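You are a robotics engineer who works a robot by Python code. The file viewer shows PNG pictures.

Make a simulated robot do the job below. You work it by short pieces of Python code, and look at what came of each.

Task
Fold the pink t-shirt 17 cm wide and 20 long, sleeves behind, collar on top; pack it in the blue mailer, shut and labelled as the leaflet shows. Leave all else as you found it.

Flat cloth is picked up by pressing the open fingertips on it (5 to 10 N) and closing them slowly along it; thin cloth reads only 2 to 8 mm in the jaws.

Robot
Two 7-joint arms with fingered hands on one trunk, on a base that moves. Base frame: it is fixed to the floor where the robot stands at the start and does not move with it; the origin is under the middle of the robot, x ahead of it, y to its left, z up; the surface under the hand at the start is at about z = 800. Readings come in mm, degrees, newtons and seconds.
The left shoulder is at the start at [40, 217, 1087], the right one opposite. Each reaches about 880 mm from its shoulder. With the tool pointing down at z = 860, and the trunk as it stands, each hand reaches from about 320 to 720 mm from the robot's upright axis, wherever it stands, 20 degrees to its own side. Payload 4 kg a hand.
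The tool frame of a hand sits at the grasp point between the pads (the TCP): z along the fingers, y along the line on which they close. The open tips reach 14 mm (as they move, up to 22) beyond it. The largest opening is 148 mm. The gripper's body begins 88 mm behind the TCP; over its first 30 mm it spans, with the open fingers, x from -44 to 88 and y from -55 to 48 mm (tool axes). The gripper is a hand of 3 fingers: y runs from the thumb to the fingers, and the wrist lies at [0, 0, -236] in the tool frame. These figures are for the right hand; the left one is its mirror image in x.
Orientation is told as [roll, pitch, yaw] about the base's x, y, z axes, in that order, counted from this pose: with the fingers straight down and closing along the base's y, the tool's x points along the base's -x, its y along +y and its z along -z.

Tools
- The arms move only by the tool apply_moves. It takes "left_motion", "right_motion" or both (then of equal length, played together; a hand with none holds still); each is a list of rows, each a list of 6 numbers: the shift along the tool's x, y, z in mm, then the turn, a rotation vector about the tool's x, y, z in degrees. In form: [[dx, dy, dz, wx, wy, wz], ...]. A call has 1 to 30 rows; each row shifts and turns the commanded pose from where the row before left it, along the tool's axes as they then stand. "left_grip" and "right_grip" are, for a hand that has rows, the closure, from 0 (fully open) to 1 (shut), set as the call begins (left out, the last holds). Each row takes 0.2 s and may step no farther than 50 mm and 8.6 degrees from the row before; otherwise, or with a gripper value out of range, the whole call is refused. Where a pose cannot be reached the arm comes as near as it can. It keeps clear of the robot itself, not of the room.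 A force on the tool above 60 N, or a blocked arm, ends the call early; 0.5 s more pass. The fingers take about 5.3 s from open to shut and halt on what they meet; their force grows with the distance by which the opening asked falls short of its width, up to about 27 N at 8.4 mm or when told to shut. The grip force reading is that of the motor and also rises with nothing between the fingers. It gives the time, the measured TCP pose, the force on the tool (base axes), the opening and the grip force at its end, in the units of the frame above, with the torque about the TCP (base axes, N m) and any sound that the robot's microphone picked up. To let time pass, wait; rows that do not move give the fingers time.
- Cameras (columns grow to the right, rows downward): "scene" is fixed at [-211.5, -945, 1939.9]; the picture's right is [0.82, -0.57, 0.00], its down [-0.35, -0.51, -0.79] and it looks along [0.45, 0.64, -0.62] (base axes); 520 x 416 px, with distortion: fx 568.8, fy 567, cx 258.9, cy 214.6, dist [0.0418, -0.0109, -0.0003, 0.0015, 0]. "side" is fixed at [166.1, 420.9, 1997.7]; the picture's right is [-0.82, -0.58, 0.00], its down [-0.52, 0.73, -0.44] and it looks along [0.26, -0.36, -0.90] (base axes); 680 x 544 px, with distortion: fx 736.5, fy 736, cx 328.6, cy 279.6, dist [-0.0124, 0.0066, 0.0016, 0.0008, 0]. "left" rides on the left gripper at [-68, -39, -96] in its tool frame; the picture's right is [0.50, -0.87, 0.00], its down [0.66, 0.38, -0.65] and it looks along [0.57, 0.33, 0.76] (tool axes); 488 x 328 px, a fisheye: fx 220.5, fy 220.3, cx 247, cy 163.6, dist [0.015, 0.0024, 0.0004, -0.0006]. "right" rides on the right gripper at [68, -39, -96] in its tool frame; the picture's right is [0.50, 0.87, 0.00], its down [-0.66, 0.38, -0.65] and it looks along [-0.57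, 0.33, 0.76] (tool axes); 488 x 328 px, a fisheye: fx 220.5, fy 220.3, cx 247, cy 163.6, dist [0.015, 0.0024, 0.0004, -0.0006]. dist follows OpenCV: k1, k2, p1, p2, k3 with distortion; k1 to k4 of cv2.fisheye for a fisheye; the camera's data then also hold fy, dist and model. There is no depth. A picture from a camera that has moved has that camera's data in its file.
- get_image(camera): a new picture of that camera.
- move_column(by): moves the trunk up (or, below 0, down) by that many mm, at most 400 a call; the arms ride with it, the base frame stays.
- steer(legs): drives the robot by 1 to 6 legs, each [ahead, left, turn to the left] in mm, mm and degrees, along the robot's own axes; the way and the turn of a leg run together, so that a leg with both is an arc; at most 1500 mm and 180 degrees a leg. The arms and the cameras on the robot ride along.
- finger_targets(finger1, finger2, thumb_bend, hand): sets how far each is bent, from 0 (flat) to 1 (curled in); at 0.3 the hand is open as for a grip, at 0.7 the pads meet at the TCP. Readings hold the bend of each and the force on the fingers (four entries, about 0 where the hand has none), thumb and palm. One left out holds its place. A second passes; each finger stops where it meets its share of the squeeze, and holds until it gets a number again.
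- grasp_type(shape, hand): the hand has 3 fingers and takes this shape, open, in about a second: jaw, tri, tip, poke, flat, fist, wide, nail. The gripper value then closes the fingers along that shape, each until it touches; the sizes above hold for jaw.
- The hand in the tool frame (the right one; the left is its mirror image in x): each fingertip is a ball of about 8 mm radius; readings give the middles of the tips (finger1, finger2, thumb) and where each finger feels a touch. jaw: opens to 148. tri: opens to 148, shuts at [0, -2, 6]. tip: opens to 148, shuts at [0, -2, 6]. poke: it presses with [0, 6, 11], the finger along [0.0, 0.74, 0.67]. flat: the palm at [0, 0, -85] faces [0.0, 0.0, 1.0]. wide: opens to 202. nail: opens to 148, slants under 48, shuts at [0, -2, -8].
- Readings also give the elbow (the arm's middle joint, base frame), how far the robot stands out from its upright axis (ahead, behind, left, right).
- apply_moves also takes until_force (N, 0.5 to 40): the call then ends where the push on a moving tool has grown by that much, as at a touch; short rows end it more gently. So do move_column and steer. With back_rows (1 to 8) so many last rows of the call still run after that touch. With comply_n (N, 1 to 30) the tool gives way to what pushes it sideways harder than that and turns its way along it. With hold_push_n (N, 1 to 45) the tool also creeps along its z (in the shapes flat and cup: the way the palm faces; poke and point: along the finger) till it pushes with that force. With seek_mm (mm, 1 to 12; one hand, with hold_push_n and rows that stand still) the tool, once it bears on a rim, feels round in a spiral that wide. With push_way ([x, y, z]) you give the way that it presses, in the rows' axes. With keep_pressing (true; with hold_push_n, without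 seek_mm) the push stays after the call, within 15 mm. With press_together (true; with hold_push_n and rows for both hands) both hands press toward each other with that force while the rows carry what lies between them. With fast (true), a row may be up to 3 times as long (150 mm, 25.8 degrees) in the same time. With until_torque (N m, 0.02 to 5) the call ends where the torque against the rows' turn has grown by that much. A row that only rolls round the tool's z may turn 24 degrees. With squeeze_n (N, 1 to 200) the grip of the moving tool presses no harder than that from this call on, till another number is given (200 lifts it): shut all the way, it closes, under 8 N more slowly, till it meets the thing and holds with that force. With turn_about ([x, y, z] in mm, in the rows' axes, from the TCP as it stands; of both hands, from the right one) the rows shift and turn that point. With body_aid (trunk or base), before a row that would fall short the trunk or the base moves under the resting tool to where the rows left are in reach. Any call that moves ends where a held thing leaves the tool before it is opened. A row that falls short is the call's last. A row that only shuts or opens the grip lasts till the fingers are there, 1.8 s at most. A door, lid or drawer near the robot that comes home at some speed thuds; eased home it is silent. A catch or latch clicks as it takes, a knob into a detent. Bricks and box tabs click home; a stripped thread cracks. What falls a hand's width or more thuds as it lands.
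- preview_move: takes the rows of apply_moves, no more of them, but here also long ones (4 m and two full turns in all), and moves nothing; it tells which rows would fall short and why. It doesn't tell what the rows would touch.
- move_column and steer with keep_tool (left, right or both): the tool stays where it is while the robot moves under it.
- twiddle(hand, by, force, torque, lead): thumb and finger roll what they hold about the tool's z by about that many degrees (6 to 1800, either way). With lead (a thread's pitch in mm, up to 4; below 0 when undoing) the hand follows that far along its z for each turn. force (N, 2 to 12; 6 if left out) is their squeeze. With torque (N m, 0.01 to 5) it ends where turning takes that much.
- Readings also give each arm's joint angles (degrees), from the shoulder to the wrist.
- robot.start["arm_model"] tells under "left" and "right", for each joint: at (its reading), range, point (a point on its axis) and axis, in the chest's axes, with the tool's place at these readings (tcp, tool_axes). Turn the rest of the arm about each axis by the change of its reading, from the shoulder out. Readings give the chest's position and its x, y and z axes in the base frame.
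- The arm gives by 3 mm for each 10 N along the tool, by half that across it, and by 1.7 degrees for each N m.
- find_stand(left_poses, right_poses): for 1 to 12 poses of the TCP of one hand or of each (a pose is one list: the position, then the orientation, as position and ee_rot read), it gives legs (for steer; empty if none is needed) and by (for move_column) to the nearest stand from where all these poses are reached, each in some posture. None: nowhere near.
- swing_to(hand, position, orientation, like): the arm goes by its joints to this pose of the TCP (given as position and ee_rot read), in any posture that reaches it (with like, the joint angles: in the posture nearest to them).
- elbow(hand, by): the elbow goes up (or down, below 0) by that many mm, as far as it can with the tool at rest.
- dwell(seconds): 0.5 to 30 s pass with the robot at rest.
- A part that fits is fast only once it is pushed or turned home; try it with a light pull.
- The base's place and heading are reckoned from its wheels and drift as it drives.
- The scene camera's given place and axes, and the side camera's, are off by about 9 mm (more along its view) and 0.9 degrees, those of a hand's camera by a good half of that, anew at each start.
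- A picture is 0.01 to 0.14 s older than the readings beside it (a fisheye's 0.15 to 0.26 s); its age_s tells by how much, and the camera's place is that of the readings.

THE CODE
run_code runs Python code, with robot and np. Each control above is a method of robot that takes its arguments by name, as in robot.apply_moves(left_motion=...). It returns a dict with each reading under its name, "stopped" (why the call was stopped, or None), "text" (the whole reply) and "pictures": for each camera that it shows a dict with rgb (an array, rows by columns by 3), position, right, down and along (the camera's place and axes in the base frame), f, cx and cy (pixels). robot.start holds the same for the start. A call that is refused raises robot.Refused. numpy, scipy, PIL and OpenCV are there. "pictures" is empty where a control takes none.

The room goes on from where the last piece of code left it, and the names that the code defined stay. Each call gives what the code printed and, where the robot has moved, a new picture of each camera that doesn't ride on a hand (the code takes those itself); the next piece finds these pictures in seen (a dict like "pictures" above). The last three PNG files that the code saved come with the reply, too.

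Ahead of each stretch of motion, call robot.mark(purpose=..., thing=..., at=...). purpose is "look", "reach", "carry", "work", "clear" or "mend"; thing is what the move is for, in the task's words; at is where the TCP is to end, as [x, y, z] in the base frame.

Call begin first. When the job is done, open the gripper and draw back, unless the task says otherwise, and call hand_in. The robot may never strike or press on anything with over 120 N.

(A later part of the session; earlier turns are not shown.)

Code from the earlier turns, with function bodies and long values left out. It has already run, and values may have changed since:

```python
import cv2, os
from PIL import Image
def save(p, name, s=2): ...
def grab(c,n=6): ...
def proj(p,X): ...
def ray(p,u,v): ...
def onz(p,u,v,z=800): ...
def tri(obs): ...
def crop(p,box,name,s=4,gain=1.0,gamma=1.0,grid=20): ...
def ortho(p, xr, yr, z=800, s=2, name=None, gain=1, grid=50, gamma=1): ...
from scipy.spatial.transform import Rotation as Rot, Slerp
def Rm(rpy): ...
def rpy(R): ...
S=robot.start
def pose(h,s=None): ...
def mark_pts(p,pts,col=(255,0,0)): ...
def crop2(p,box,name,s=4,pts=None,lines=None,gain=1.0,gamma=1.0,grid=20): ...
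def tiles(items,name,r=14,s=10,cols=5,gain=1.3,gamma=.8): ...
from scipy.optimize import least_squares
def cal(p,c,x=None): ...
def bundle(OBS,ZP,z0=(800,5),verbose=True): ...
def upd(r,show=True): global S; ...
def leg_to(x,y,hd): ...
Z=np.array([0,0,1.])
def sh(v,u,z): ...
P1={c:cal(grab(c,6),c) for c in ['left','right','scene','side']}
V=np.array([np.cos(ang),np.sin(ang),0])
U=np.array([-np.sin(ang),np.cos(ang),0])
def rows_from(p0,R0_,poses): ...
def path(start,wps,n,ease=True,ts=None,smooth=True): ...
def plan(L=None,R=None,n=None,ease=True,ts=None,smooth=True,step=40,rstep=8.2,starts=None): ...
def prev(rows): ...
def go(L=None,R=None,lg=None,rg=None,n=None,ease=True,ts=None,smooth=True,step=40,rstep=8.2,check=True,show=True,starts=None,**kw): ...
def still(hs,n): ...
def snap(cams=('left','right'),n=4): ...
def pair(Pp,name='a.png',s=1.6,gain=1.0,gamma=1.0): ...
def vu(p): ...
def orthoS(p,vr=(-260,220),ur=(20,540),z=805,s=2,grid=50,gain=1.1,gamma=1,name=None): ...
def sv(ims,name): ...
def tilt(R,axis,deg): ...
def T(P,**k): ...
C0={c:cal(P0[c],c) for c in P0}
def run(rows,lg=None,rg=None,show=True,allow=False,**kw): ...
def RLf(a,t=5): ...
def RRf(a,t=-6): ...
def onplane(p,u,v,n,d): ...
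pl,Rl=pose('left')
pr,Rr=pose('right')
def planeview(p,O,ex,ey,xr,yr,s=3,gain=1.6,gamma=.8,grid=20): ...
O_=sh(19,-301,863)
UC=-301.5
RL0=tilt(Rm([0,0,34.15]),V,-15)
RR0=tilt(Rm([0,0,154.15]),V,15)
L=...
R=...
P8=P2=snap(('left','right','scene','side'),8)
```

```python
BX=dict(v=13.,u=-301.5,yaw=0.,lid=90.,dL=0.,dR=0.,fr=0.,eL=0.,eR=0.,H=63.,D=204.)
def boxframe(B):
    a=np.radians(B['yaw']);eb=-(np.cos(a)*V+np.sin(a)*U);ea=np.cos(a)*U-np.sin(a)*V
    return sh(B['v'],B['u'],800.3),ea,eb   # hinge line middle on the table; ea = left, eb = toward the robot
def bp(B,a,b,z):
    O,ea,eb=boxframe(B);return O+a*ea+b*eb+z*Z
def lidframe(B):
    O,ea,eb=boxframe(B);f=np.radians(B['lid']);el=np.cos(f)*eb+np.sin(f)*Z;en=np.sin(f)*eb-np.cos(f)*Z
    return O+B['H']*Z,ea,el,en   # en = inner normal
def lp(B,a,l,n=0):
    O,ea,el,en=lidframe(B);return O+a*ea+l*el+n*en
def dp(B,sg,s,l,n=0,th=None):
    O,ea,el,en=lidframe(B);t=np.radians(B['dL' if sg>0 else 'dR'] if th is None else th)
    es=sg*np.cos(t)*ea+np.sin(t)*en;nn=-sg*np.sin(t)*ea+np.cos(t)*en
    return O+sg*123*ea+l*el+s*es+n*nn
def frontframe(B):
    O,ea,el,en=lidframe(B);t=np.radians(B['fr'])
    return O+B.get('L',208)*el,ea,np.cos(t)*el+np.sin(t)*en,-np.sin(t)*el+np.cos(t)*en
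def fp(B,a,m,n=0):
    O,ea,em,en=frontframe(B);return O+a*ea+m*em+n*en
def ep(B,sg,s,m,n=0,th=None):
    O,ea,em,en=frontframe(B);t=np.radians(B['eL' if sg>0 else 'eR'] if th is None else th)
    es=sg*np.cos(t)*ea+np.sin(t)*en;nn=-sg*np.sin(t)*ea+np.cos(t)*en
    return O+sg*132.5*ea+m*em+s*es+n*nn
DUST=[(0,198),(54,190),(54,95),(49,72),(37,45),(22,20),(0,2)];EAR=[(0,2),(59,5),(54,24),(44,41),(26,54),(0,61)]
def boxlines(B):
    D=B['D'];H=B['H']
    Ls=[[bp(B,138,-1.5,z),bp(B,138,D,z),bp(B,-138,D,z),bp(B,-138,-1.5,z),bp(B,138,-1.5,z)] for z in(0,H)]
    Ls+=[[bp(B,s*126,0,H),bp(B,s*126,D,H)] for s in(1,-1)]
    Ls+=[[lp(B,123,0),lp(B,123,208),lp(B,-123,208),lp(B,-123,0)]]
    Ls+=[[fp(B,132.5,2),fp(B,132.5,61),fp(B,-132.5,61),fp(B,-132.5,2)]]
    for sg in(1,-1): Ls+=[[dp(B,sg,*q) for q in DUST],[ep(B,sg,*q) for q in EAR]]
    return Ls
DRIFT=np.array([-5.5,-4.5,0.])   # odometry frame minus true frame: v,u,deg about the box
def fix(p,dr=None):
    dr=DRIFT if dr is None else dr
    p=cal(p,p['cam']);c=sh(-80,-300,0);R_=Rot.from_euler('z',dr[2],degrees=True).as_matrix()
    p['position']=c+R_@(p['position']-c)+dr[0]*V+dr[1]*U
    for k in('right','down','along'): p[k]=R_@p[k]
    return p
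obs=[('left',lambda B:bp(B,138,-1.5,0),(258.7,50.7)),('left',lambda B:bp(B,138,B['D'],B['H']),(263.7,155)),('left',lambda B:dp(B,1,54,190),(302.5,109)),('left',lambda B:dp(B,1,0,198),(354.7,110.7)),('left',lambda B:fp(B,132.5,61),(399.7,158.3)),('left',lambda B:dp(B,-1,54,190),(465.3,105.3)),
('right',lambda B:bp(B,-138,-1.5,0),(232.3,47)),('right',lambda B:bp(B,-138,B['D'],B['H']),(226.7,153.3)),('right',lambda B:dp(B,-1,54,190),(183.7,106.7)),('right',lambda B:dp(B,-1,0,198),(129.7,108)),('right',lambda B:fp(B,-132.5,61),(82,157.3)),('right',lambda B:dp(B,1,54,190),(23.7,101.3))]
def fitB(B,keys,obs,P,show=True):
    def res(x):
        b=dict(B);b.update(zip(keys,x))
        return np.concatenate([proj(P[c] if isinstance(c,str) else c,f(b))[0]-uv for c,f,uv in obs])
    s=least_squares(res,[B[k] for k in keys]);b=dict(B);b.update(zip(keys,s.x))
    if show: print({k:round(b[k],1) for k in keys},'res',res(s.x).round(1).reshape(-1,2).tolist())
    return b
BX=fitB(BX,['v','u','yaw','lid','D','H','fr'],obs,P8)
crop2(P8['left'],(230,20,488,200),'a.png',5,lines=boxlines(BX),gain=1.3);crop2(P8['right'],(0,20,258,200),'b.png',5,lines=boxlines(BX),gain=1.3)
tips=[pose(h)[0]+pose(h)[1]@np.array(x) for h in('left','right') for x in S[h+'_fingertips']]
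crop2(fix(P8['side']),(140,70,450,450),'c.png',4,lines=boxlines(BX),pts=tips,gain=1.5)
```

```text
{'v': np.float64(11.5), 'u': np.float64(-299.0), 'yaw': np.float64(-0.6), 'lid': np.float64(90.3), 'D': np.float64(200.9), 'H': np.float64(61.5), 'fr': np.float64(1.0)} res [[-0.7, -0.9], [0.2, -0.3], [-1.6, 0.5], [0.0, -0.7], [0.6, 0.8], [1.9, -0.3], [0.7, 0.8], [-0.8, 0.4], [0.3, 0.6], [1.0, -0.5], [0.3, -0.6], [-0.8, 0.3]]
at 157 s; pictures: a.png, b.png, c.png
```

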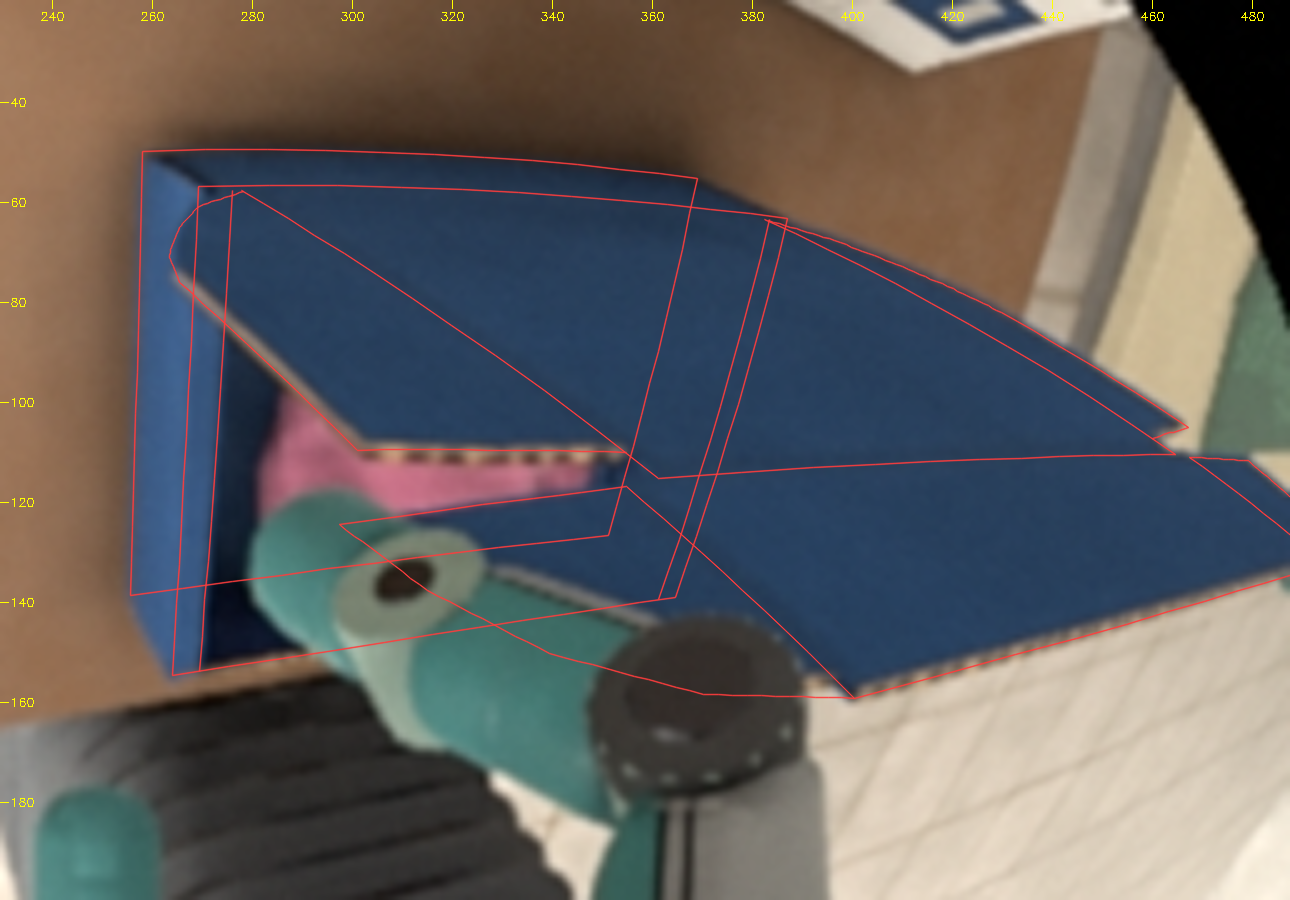

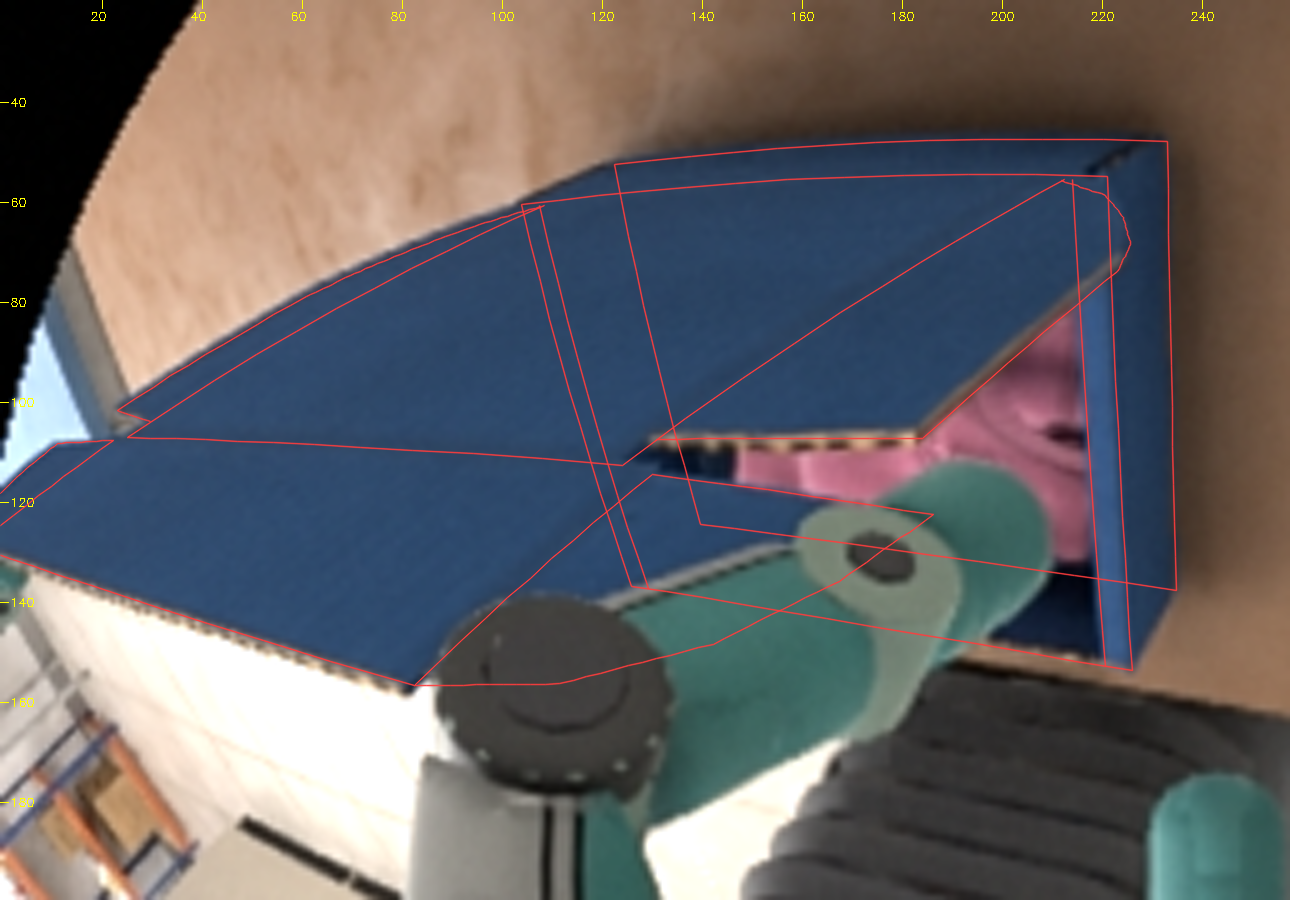

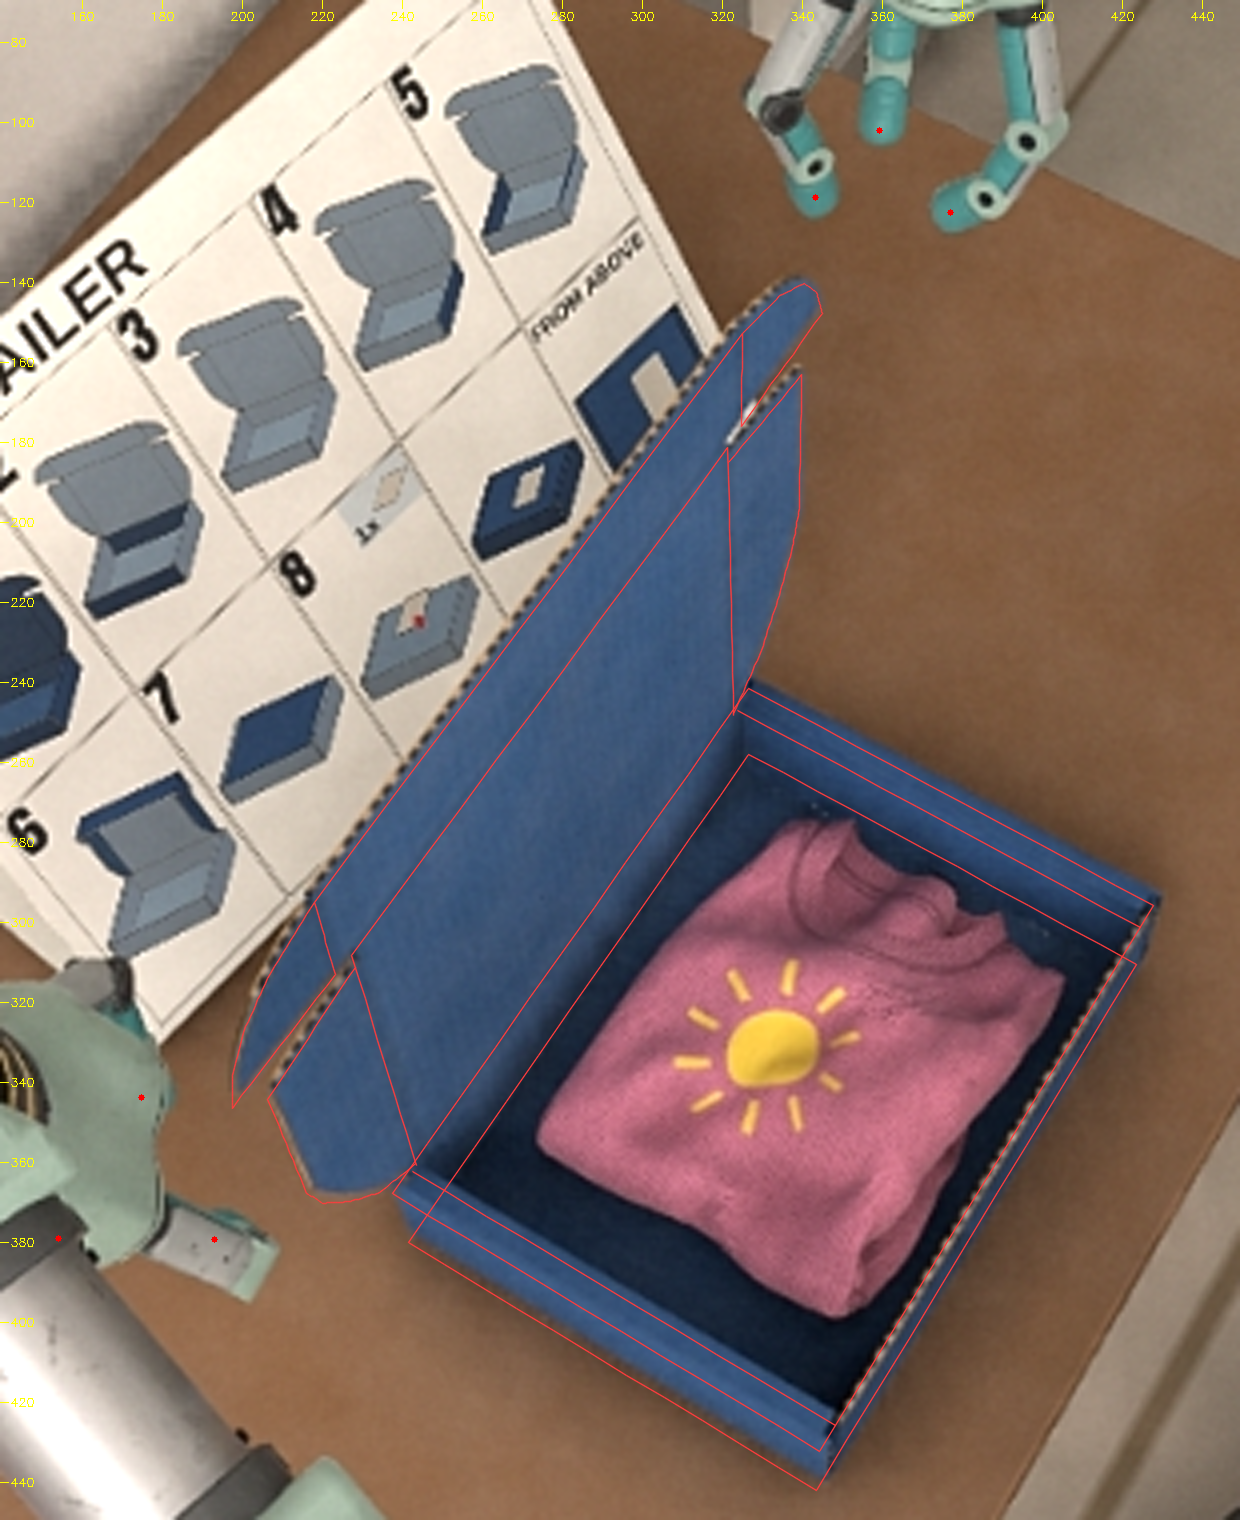

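```python
BX.update(v=11.,u=-300.,yaw=-0.5,H=62.5,D=202.,lid=90.2,fr=0.)
def forkpose(B,sg,th,s=34,l=183,n=-2.8):
    R_=RL0 if sg>0 else RR0
    O,ea,eb=boxframe(B)
    R_=tilt(tilt(R_,Z,B['yaw']+sg*th),ea,-(90-B['lid']))
    return dp(B,sg,s,l,n,th),R_
L=[forkpose(BX,1,0,s=62,l=205),forkpose(BX,1,0)];R=[forkpose(BX,-1,0,s=62,l=205),forkpose(BX,-1,0)]
TH=np.arange(8,121,8)
print(prev({'left':rows_from(*pose('left'),L+[forkpose(BX,1,t) for t in TH]),'right':rows_from(*pose('right'),R+[forkpose(BX,-1,t) for t in TH])}))
r=go(L,R,lg=.82,rg=.82,step=14,until_force=4)
P2=snap(('left','right'),4)
crop2(P2['left'],(130,20,430,260),'a.png',4,lines=boxlines(BX),gain=1.3);crop2(P2['right'],(60,20,360,260),'b.png',4,lines=boxlines(BX),gain=1.3)
```

```text
every row is in reach
left fingertips at the last pose, as now bent (base frame): [[457.0, 138.0, 1033.0], [503.0, 115.0, 1040.0], [499.0, 166.0, 1047.0]]
right fingertips at the last pose, as now bent (base frame): [[470.0, -80.0, 1032.0], [514.0, -50.0, 1039.0], [516.0, -102.0, 1046.0]]
t 161.5 stopped None base [-86.2, -8.9, 4.1] chest z 1086.1
  left [515.1, 189.6, 1045.2] [-13.1, 7.5, 32.8] F [0.7, 0.7, 1.6] gap 26.6 gf 0.1 elb [254.0, 353.0, 1206.0] q [110.5, 24.1, -94.9, 55.7, -102.8, 116.6, -64.9]
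  right [534.6, -122.9, 1045.1] [-13.1, -7.6, 154.9] F [0.5, 0.3, -0.5] gap 26.3 gf 0.0 elb [298.0, -324.0, 1212.0] q [112.0, 24.3, -98.3, 56.8, -98.6, 113.9, -63.2]
  * left joints allow a turn about the tool's z of [100.0, -260.0]
  * right joints allow a turn about the tool's z of [240.0, -100.0]
at 162 s; pictures: scene, side, a.png, b.png
```

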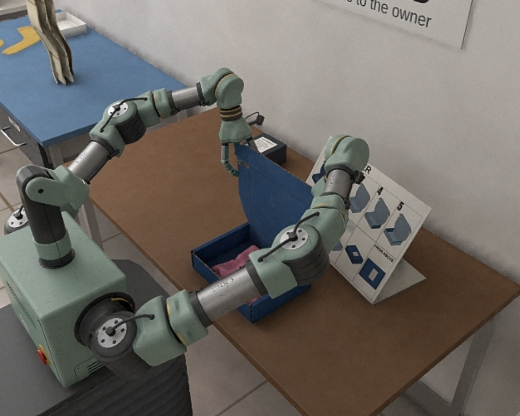

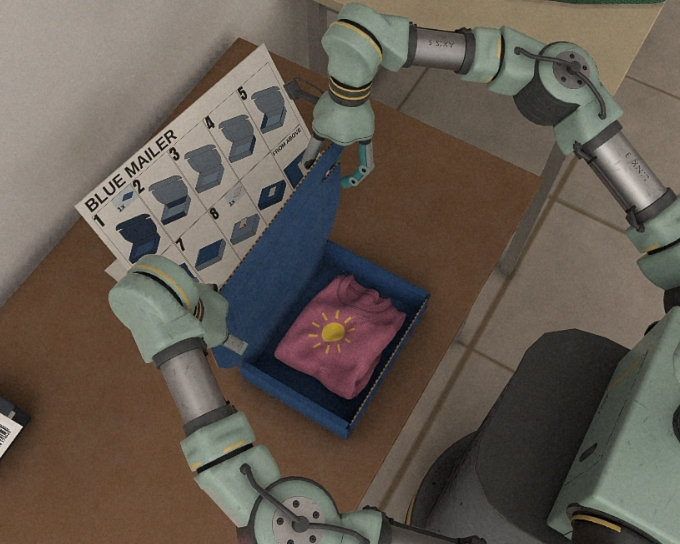

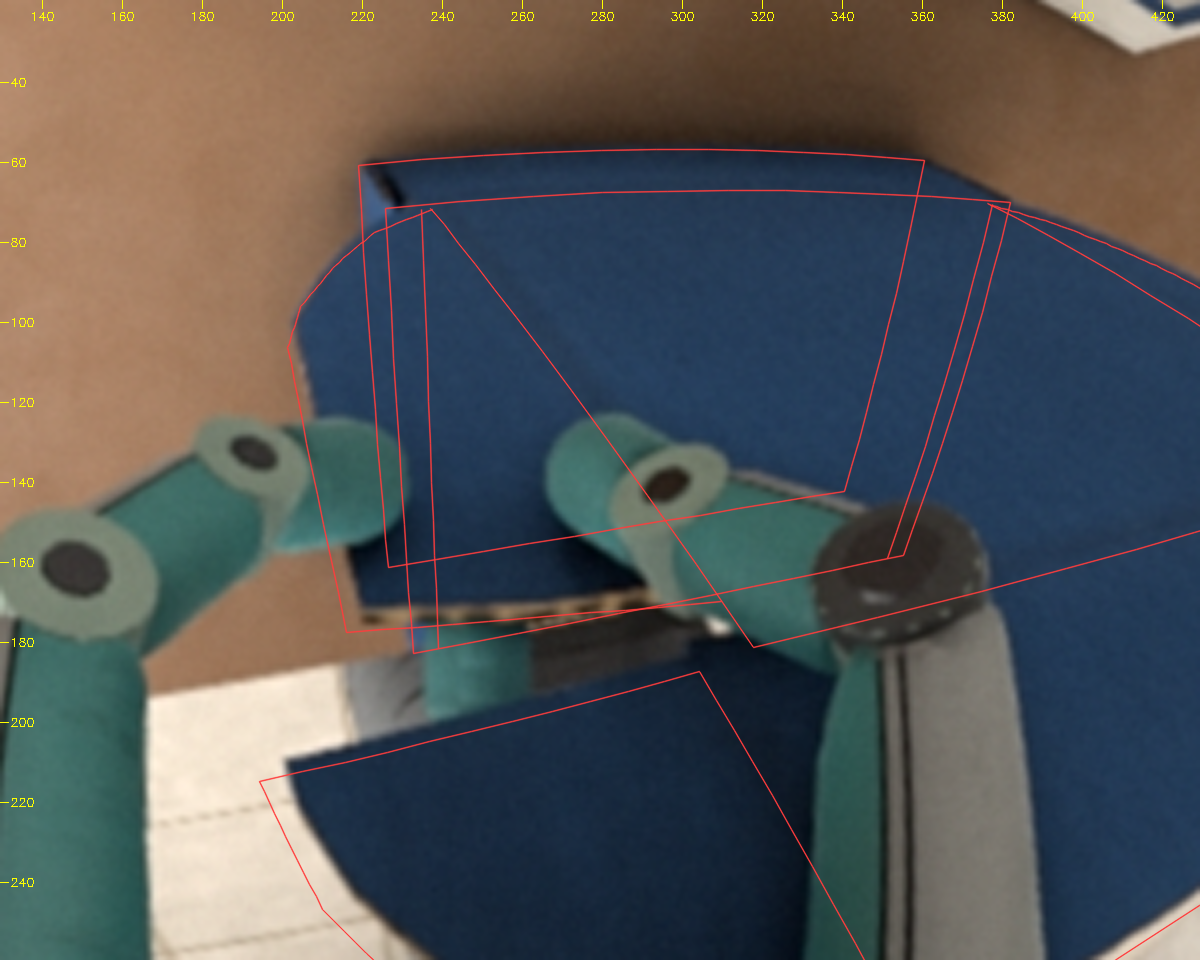

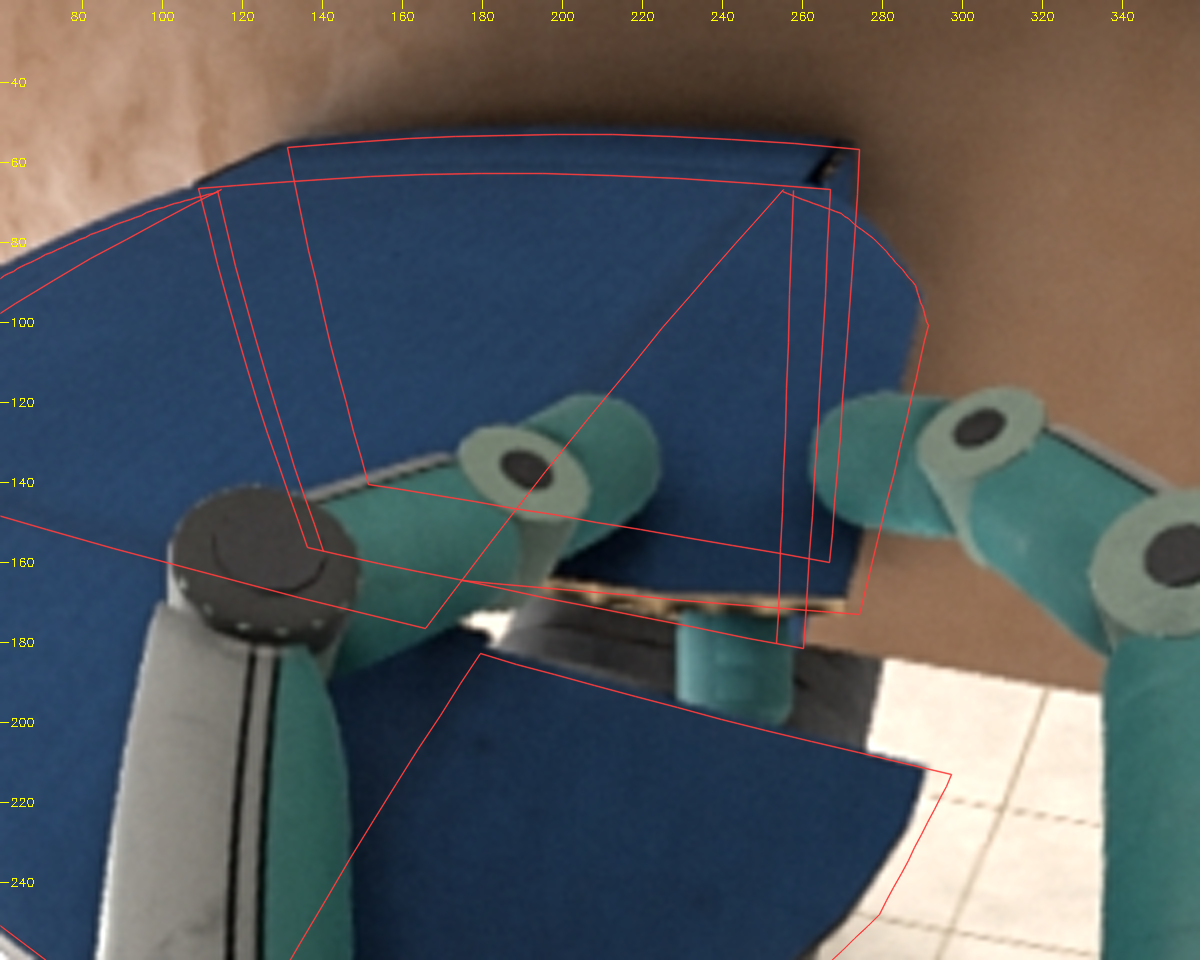

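```python
DUST[:]=[(0,197.5),(52.5,189.5),(52.5,95),(48,72),(36,45),(21,20),(0,2)];EAR[:]=[(0,2),(56.5,4.5),(52,23),(42,40),(25,53),(0,60)]
robot.mark(purpose='work',thing='blue mailer flaps',at=forkpose(BX,-1,112)[0].tolist())
r=run(still(['left','right'],3),lg=.915,rg=.915,show=False);print(S['left_finger_gap'],S['right_finger_gap'],S['left_grasp_force'],S['right_grasp_force'])
def poses_rows(Lp=None,Rp=None): return {h:rows_from(*pose(h),w) for h,w in(('left',Lp),('right',Rp)) if w}
TH=[3,8,14,20,26,32,38,44,48]
r=run(poses_rows([forkpose(BX,1,t) for t in TH],[forkpose(BX,-1,t) for t in TH]),until_force=8)
print(S['left_torque'],S['right_torque'],S['left_finger forces'],S['right_finger forces'])
B2=dict(BX,dL=48,dR=48,eL=48,eR=48)
P2=snap(('left','right','side'),4)
crop2(P2['left'],(130,20,430,328),'a.png',3,lines=boxlines(B2),gain=1.3);crop2(P2['right'],(60,20,360,328),'b.png',3,lines=boxlines(B2),gain=1.3)
crop2(fix(P2['side']),(140,70,450,450),'c.png',3,lines=boxlines(B2),gain=1.5)
```

```text
10.4 12.6 1.4 2.7
t 164.5 stopped stopped in row 3 (left hand): the held thing left the tool; the commanded pose is now the measured one base [-86.2, -8.9, 4.1] chest z 1086.1
  left [508.2, 189.1, 1044.9] [-12.9, 7.6, 45.7] F [0.6, 1.3, 1.7] gap 13.7 gf 0.0 elb [246.0, 372.0, 1202.0] q [110.0, 27.4, -92.0, 64.0, -104.5, 112.9, -45.2]
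  right [528.2, -123.4, 1044.9] [-12.5, -7.2, 141.5] F [0.9, 0.7, 0.1] gap 13.3 gf 0.0 elb [293.0, -342.0, 1211.0] q [112.1, 27.3, -96.2, 64.8, -100.6, 110.0, -43.1]
  * left joints allow a turn about the tool's z of [120.0, -240.0]
  * right joints allow a turn about the tool's z of [220.0, -120.0]
  * stopped in row 3 (left hand) the held thing left the tool; the commanded pose is now the measured one
STOP stopped in row 3 (left hand): the held thing left the tool; the commanded pose is now the measured one
[-0.12, 0.04, -0.03] [-0.09, 0.09, 0.04] [0.2, 0.1, 0.1, 0.0, 0.1, 0.1] [0.1, 0.2, 0.0, 0.0, 0.0, 0.1]
at 164 s; pictures: scene, side, a.png, b.png, c.png
```

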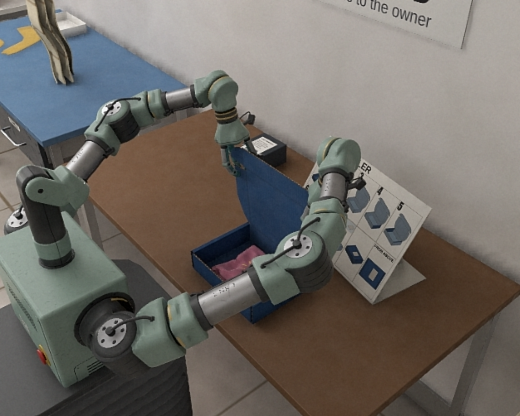

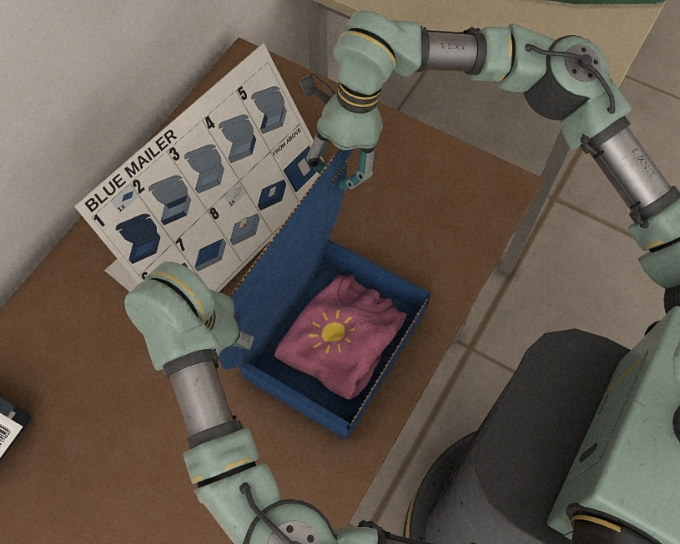

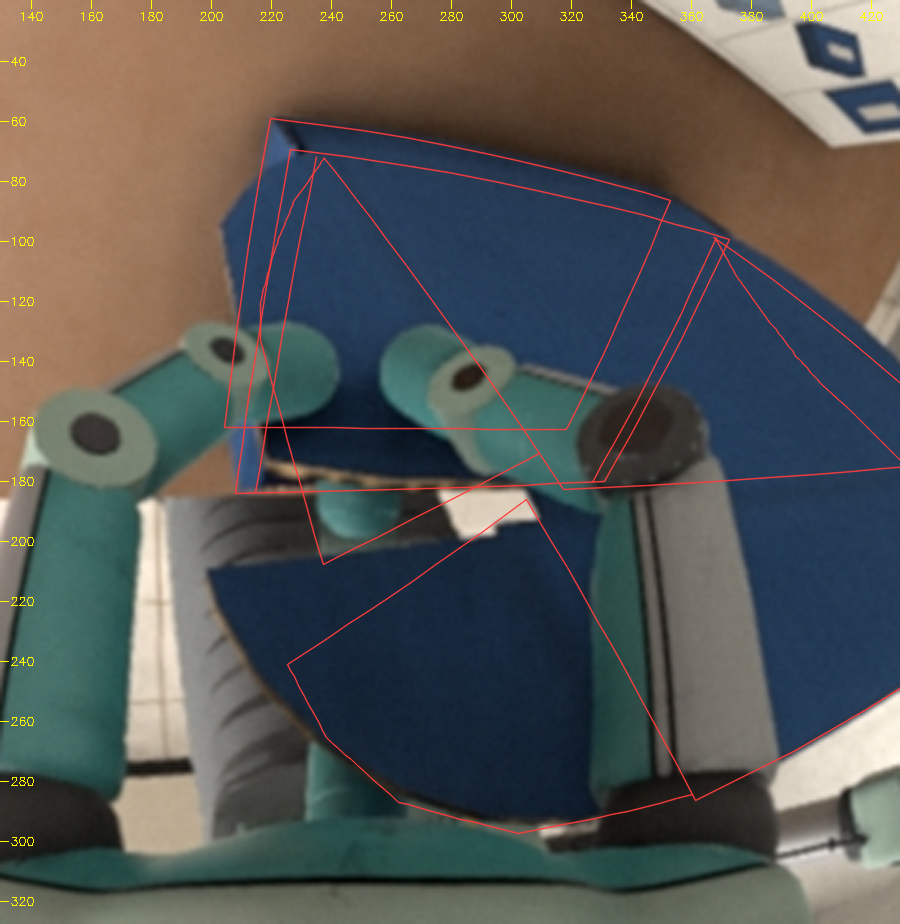

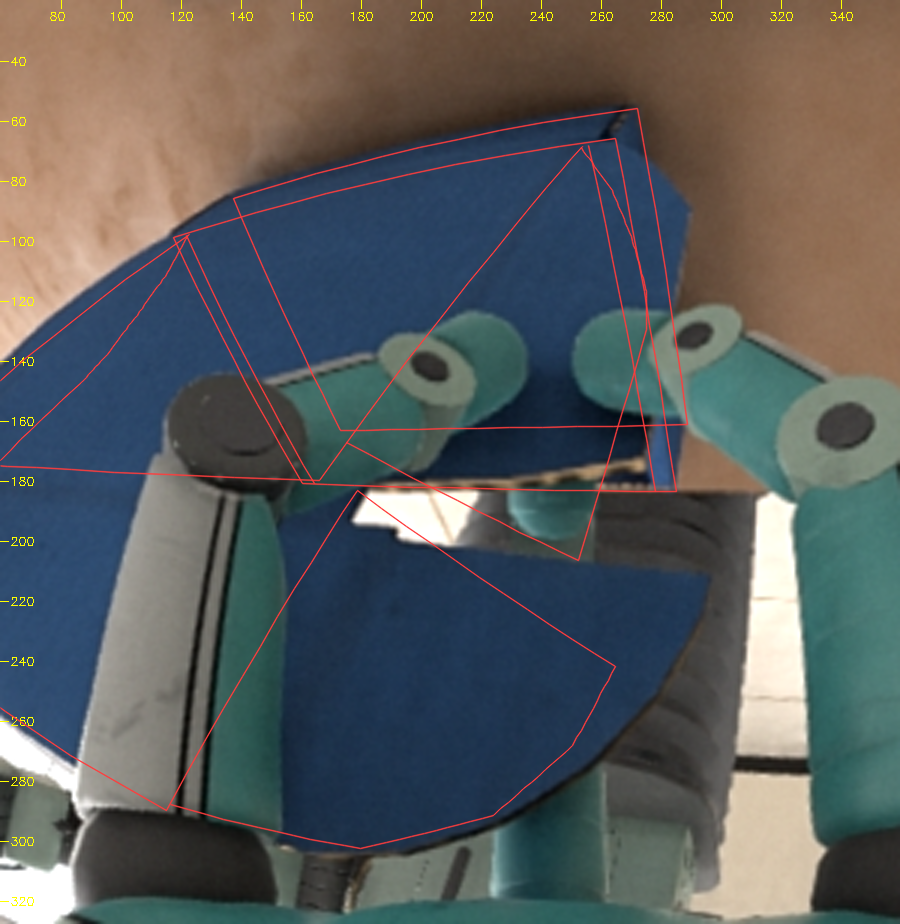

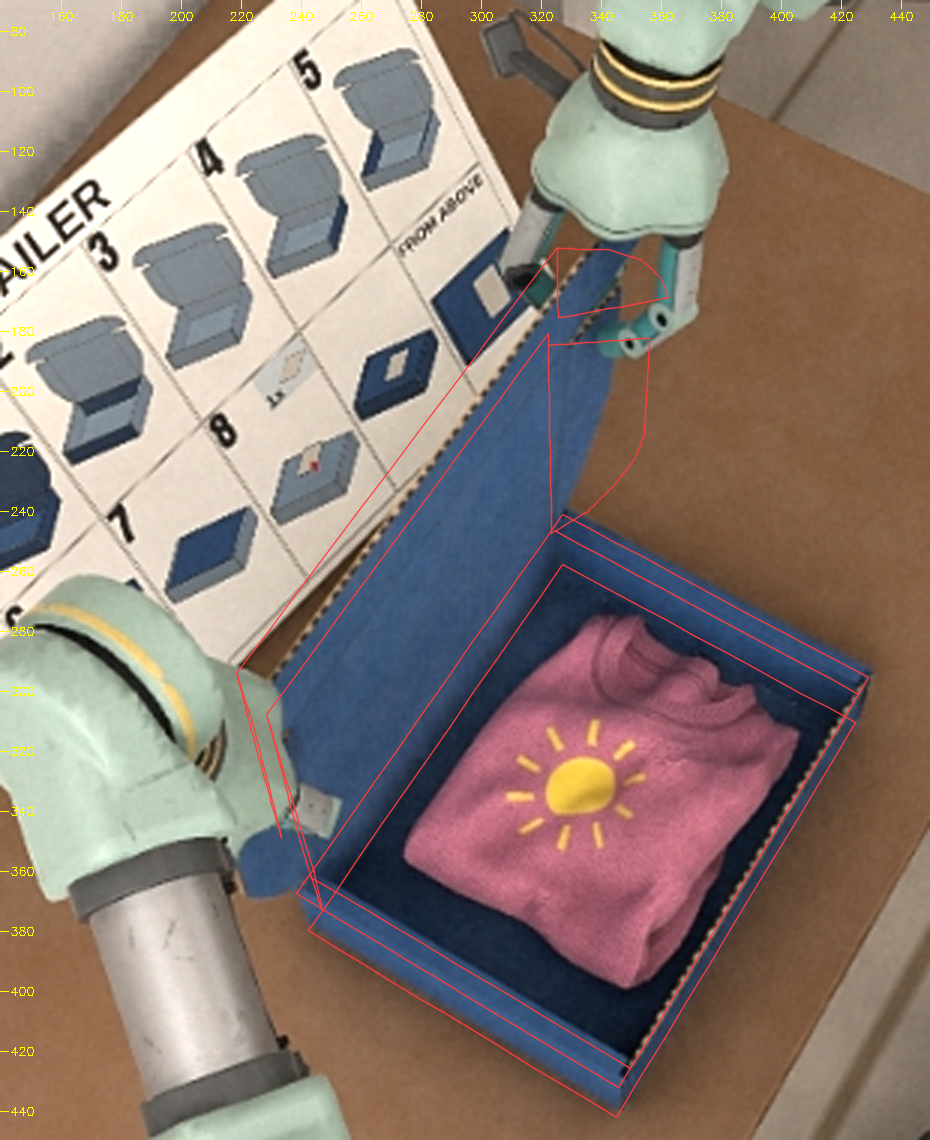

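```python
print(BX)
P=snap(['left','right','scene','side'],3)
pair(P,'hands.png')
from PIL import Image
Image.fromarray(np.clip(P['side']['rgb'],0,255).astype(np.uint8)).resize((1360,1088),Image.LANCZOS).save('side.png')
Image.fromarray(np.clip(P['scene']['rgb'],0,255).astype(np.uint8)).resize((1300,1040),Image.LANCZOS).save('scene.png')
print(S['text'])
```

```text
{'v': 11.0, 'u': -300.0, 'yaw': -0.5, 'lid': 90.2, 'dL': 0.0, 'dR': 0.0, 'fr': 0.0, 'eL': 0.0, 'eR': 0.0, 'H': 62.5, 'D': 202.0}
t: 164.5
left_position: [508.2, 189.1, 1044.9]
left_ee_rot: [-12.9, 7.6, 45.7]
left_ft_force: [0.6, 1.3, 1.7]
left_torque: [-0.12, 0.04, -0.03]
left_finger_gap: 13.7
left_grasp_force: 0.0
left_shape: jaw
left_bend: [0.67, 0.67, 0.66]
left_finger forces: [0.2, 0.1, 0.1, 0.0, 0.1, 0.1]
left_fingertips: [[-12.2, 7.4, 6.7], [12.2, 6.8, 5.2], [0.3, -14.1, 6.3]]
left_joint angles: [110.0, 27.4, -92.0, 64.0, -104.5, 112.9, -45.2]
left_elbow: [246.0, 372.0, 1202.0]
right_position: [528.2, -123.4, 1044.9]
right_ee_rot: [-12.5, -7.2, 141.5]
right_ft_force: [0.9, 0.7, 0.1]
right_torque: [-0.09, 0.09, 0.04]
right_finger_gap: 13.3
right_grasp_force: 0.0
right_shape: jaw
right_bend: [0.66, 0.67, 0.66]
right_finger forces: [0.1, 0.2, 0.0, 0.0, 0.0, 0.1]
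right_fingertips: [[13.2, 6.8, 6.2], [-12.4, 7.4, 6.3], [-0.6, -14.2, 6.7]]
right_joint angles: [112.1, 27.3, -96.2, 64.8, -100.6, 110.0, -43.1]
right_elbow: [293.0, -342.0, 1211.0]
left joints allow a turn about the tool's z of: [120.0, -240.0]
right joints allow a turn about the tool's z of: [220.0, -120.0]
trunk travel left (down, up): [-257.0, 249.0]
robot x, y, heading: [-86.2, -8.9, 4.1]
stands out: [710.0, 280.0, 430.0, 430.0]
chest position: [-80.1, -9.5, 1086.1]
chest axes: [[0.9976, 0.0693, -0.0054], [-0.0693, 0.9976, 0.0], [0.0054, 0.0004, 1.0]]
stopped in row 3 (left hand): the held thing left the tool; the commanded pose is now the measured one
at 164 s; pictures: hands.png, side.png, scene.png
```

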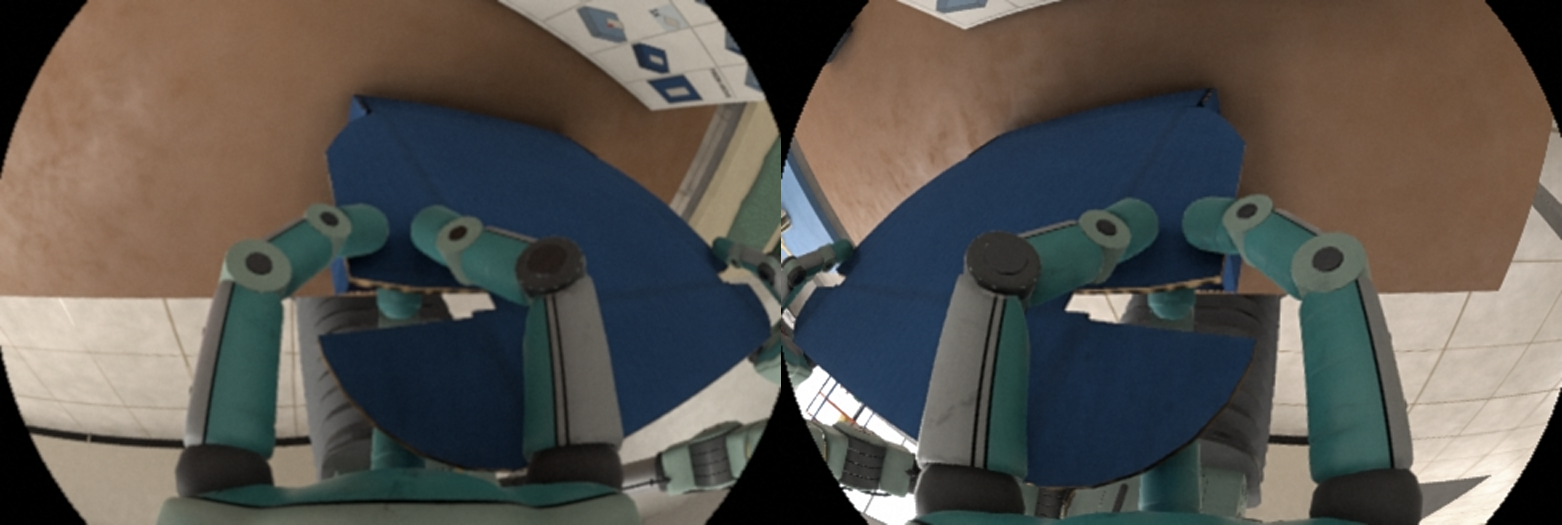

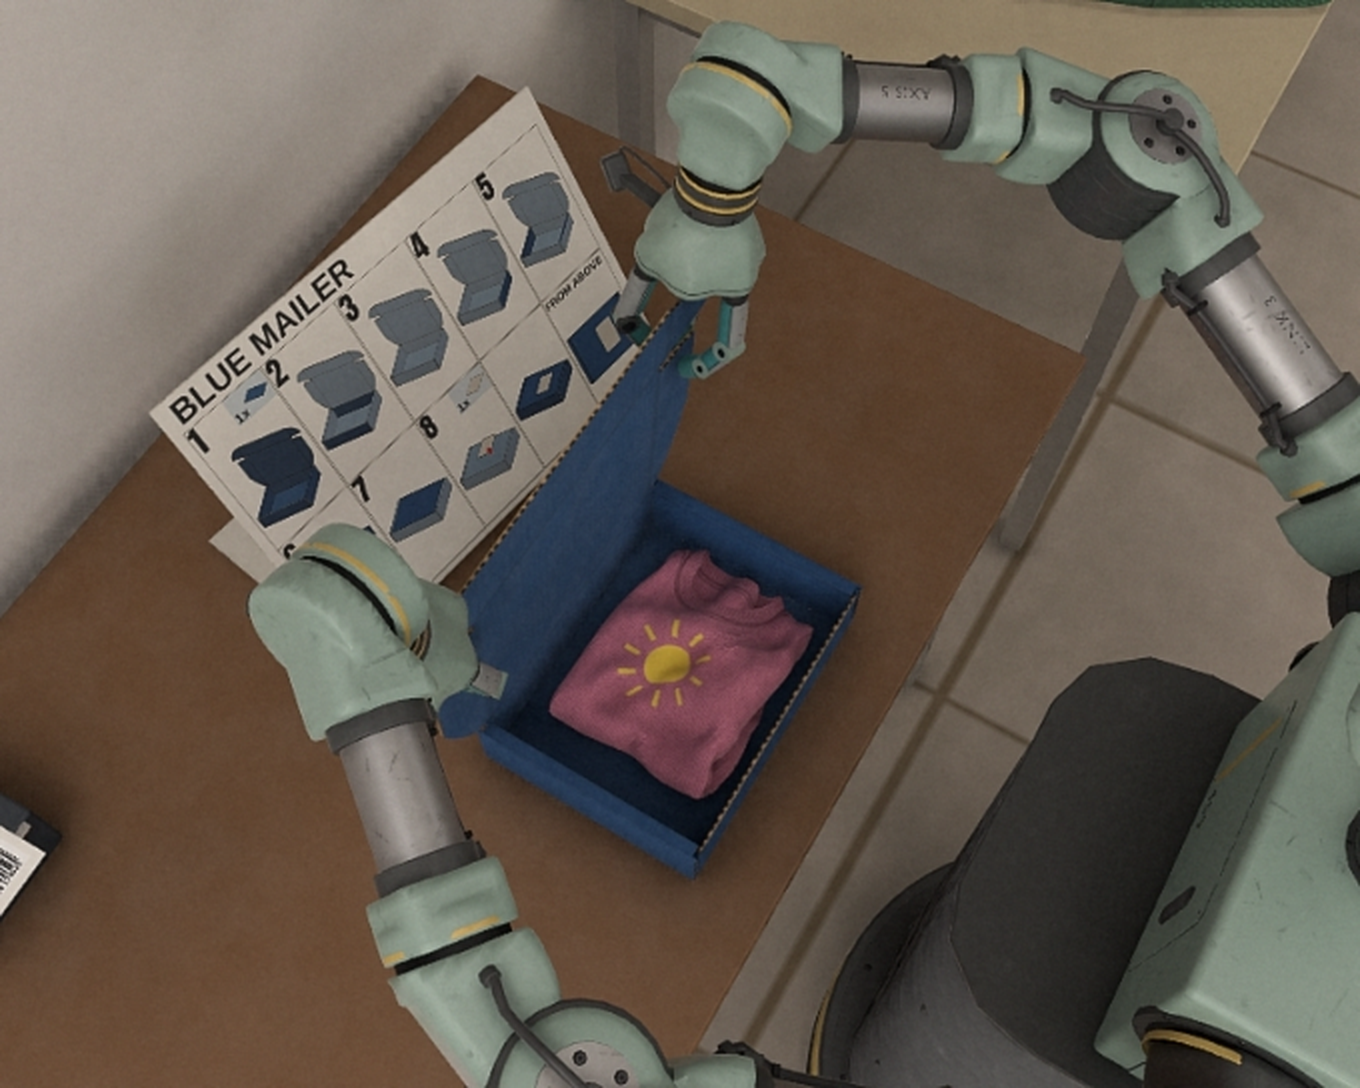

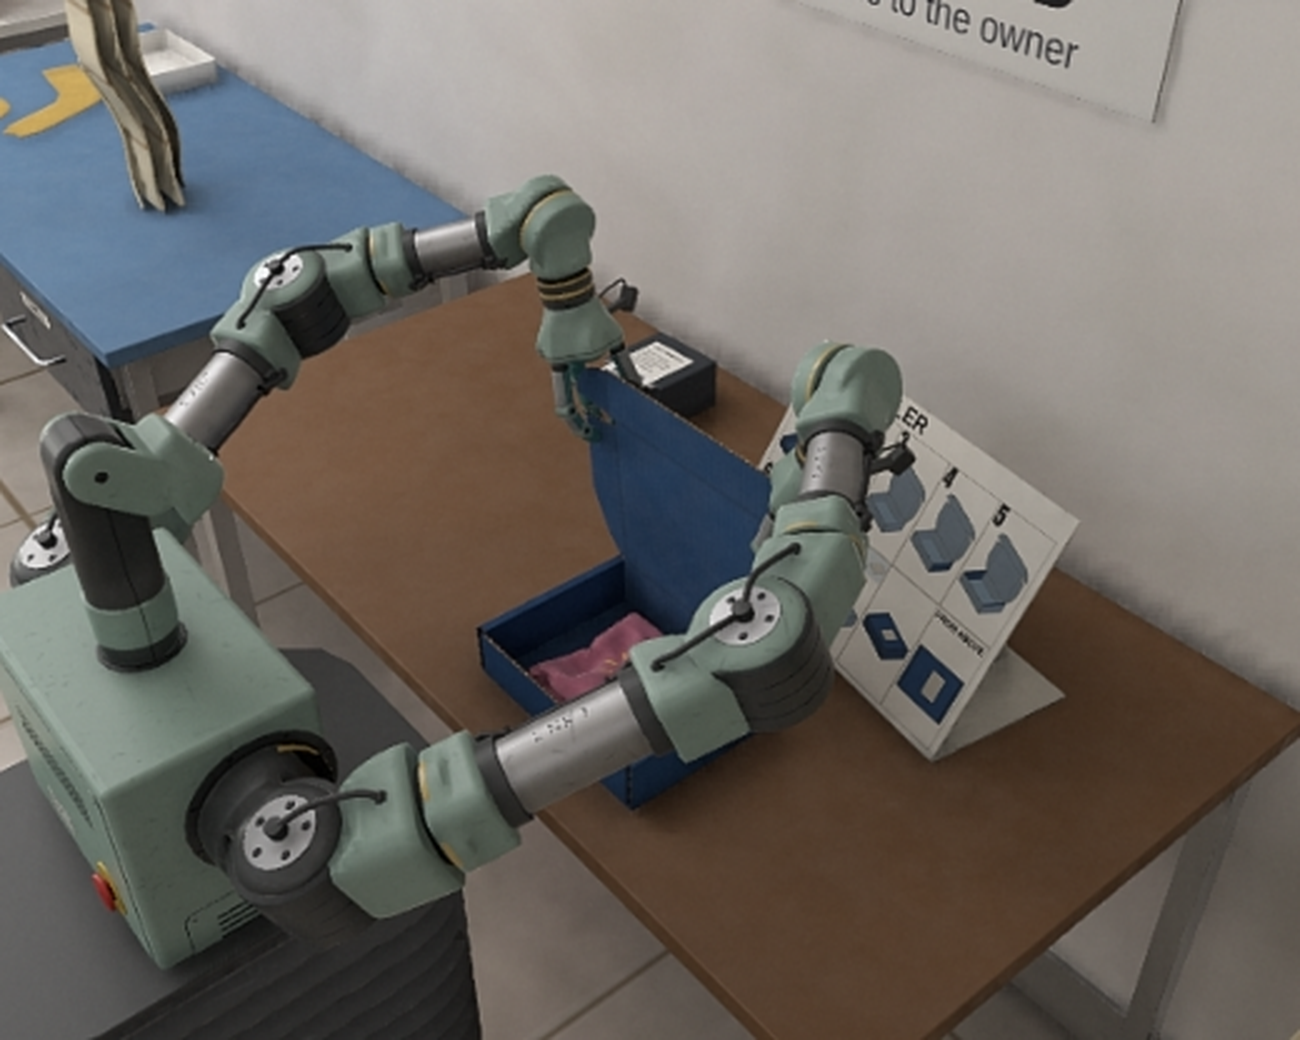

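```python
def fork2(B,sg,th,lag=9,**k):
    p,_=forkpose(B,sg,th-lag,**k);_,R_=forkpose(B,sg,th,**k);return p,R_
TH=[19,25,31,37,43,49,55,61]
LAG=[4,7,9,9,9,9,9,9]
robot.mark(purpose='work',thing='dust flaps and ears of the blue mailer',at=[float(x) for x in fork2(BX,1,TH[-1])[0]])
rows=poses_rows([fork2(BX,1,t,l) for t,l in zip(TH,LAG)],[fork2(BX,-1,t,l) for t,l in zip(TH,LAG)])
print(np.round(rows['left'],1));print(prev(rows))
r=run(rows,until_force=8)
print(S['left_finger forces'],S['right_finger forces'],S['left_torque'],S['right_torque'])
P=snap(['left','right','side'],3)
pair(P,'hands.png')
crop2(P['side'],(100,60,480,460),'side.png',3,gain=1.3)
```

```text
[[ 1.1  1.1 -1.   0.8 -1.4 -5.9]
 [ 1.4  1.1 -0.1  0.8 -1.3 -5.8]
 [ 1.8  1.5 -0.1  0.8 -1.3 -5.8]
 [ 2.7  2.3 -0.2  0.8 -1.3 -5.8]
 [ 2.7  2.3 -0.2  0.8 -1.3 -5.8]
 [ 2.7  2.3 -0.2  0.8 -1.3 -5.8]
 [ 2.7  2.3 -0.2  0.8 -1.3 -5.8]
 [ 2.7  2.3 -0.2  0.8 -1.3 -5.8]]
every row is in reach
left fingertips at the last pose, as now bent (base frame): [[483.0, 189.0, 1038.0], [484.0, 165.0, 1041.0], [504.0, 179.0, 1044.0]]
right fingertips at the last pose, as now bent (base frame): [[503.0, -126.0, 1037.0], [502.0, -101.0, 1041.0], [523.0, -113.0, 1044.0]]
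t 166.7 stopped None base [-86.2, -8.9, 4.1] chest z 1086.1
  left [488.7, 179.3, 1045.0] [-12.9, 7.5, 93.9] F [0.2, 4.7, 0.9] gap 13.7 gf 0.0 elb [235.0, 393.0, 1201.0] q [110.1, 31.1, -87.9, 83.1, -115.9, 110.0, 18.8]
  right [507.0, -115.6, 1045.3] [-13.1, -7.3, 93.4] F [0.4, -4.1, -0.5] gap 12.9 gf 0.0 elb [283.0, -364.0, 1214.0] q [112.9, 31.0, -92.6, 84.0, -111.6, 105.9, 21.7]
  * left_touch [[-11.6, 13.9, 1.9], [10.0, 1.7, 6.2], None]
  * right_touch [[13.0, 13.9, 2.0], [-10.2, 2.6, 7.3], None]
  * left joints allow a turn about the tool's z of [190.0, -180.0]
  * right joints allow a turn about the tool's z of [180.0, -190.0]
[5.2, 2.9, 0.0, 0.0, 0.1, 0.0] [5.3, 2.9, 0.1, 0.0, 0.0, 0.0] [-0.08, 0.18, -0.15] [-0.02, -0.03, 0.12]
at 167 s; pictures: scene, side, hands.png, side.png
```

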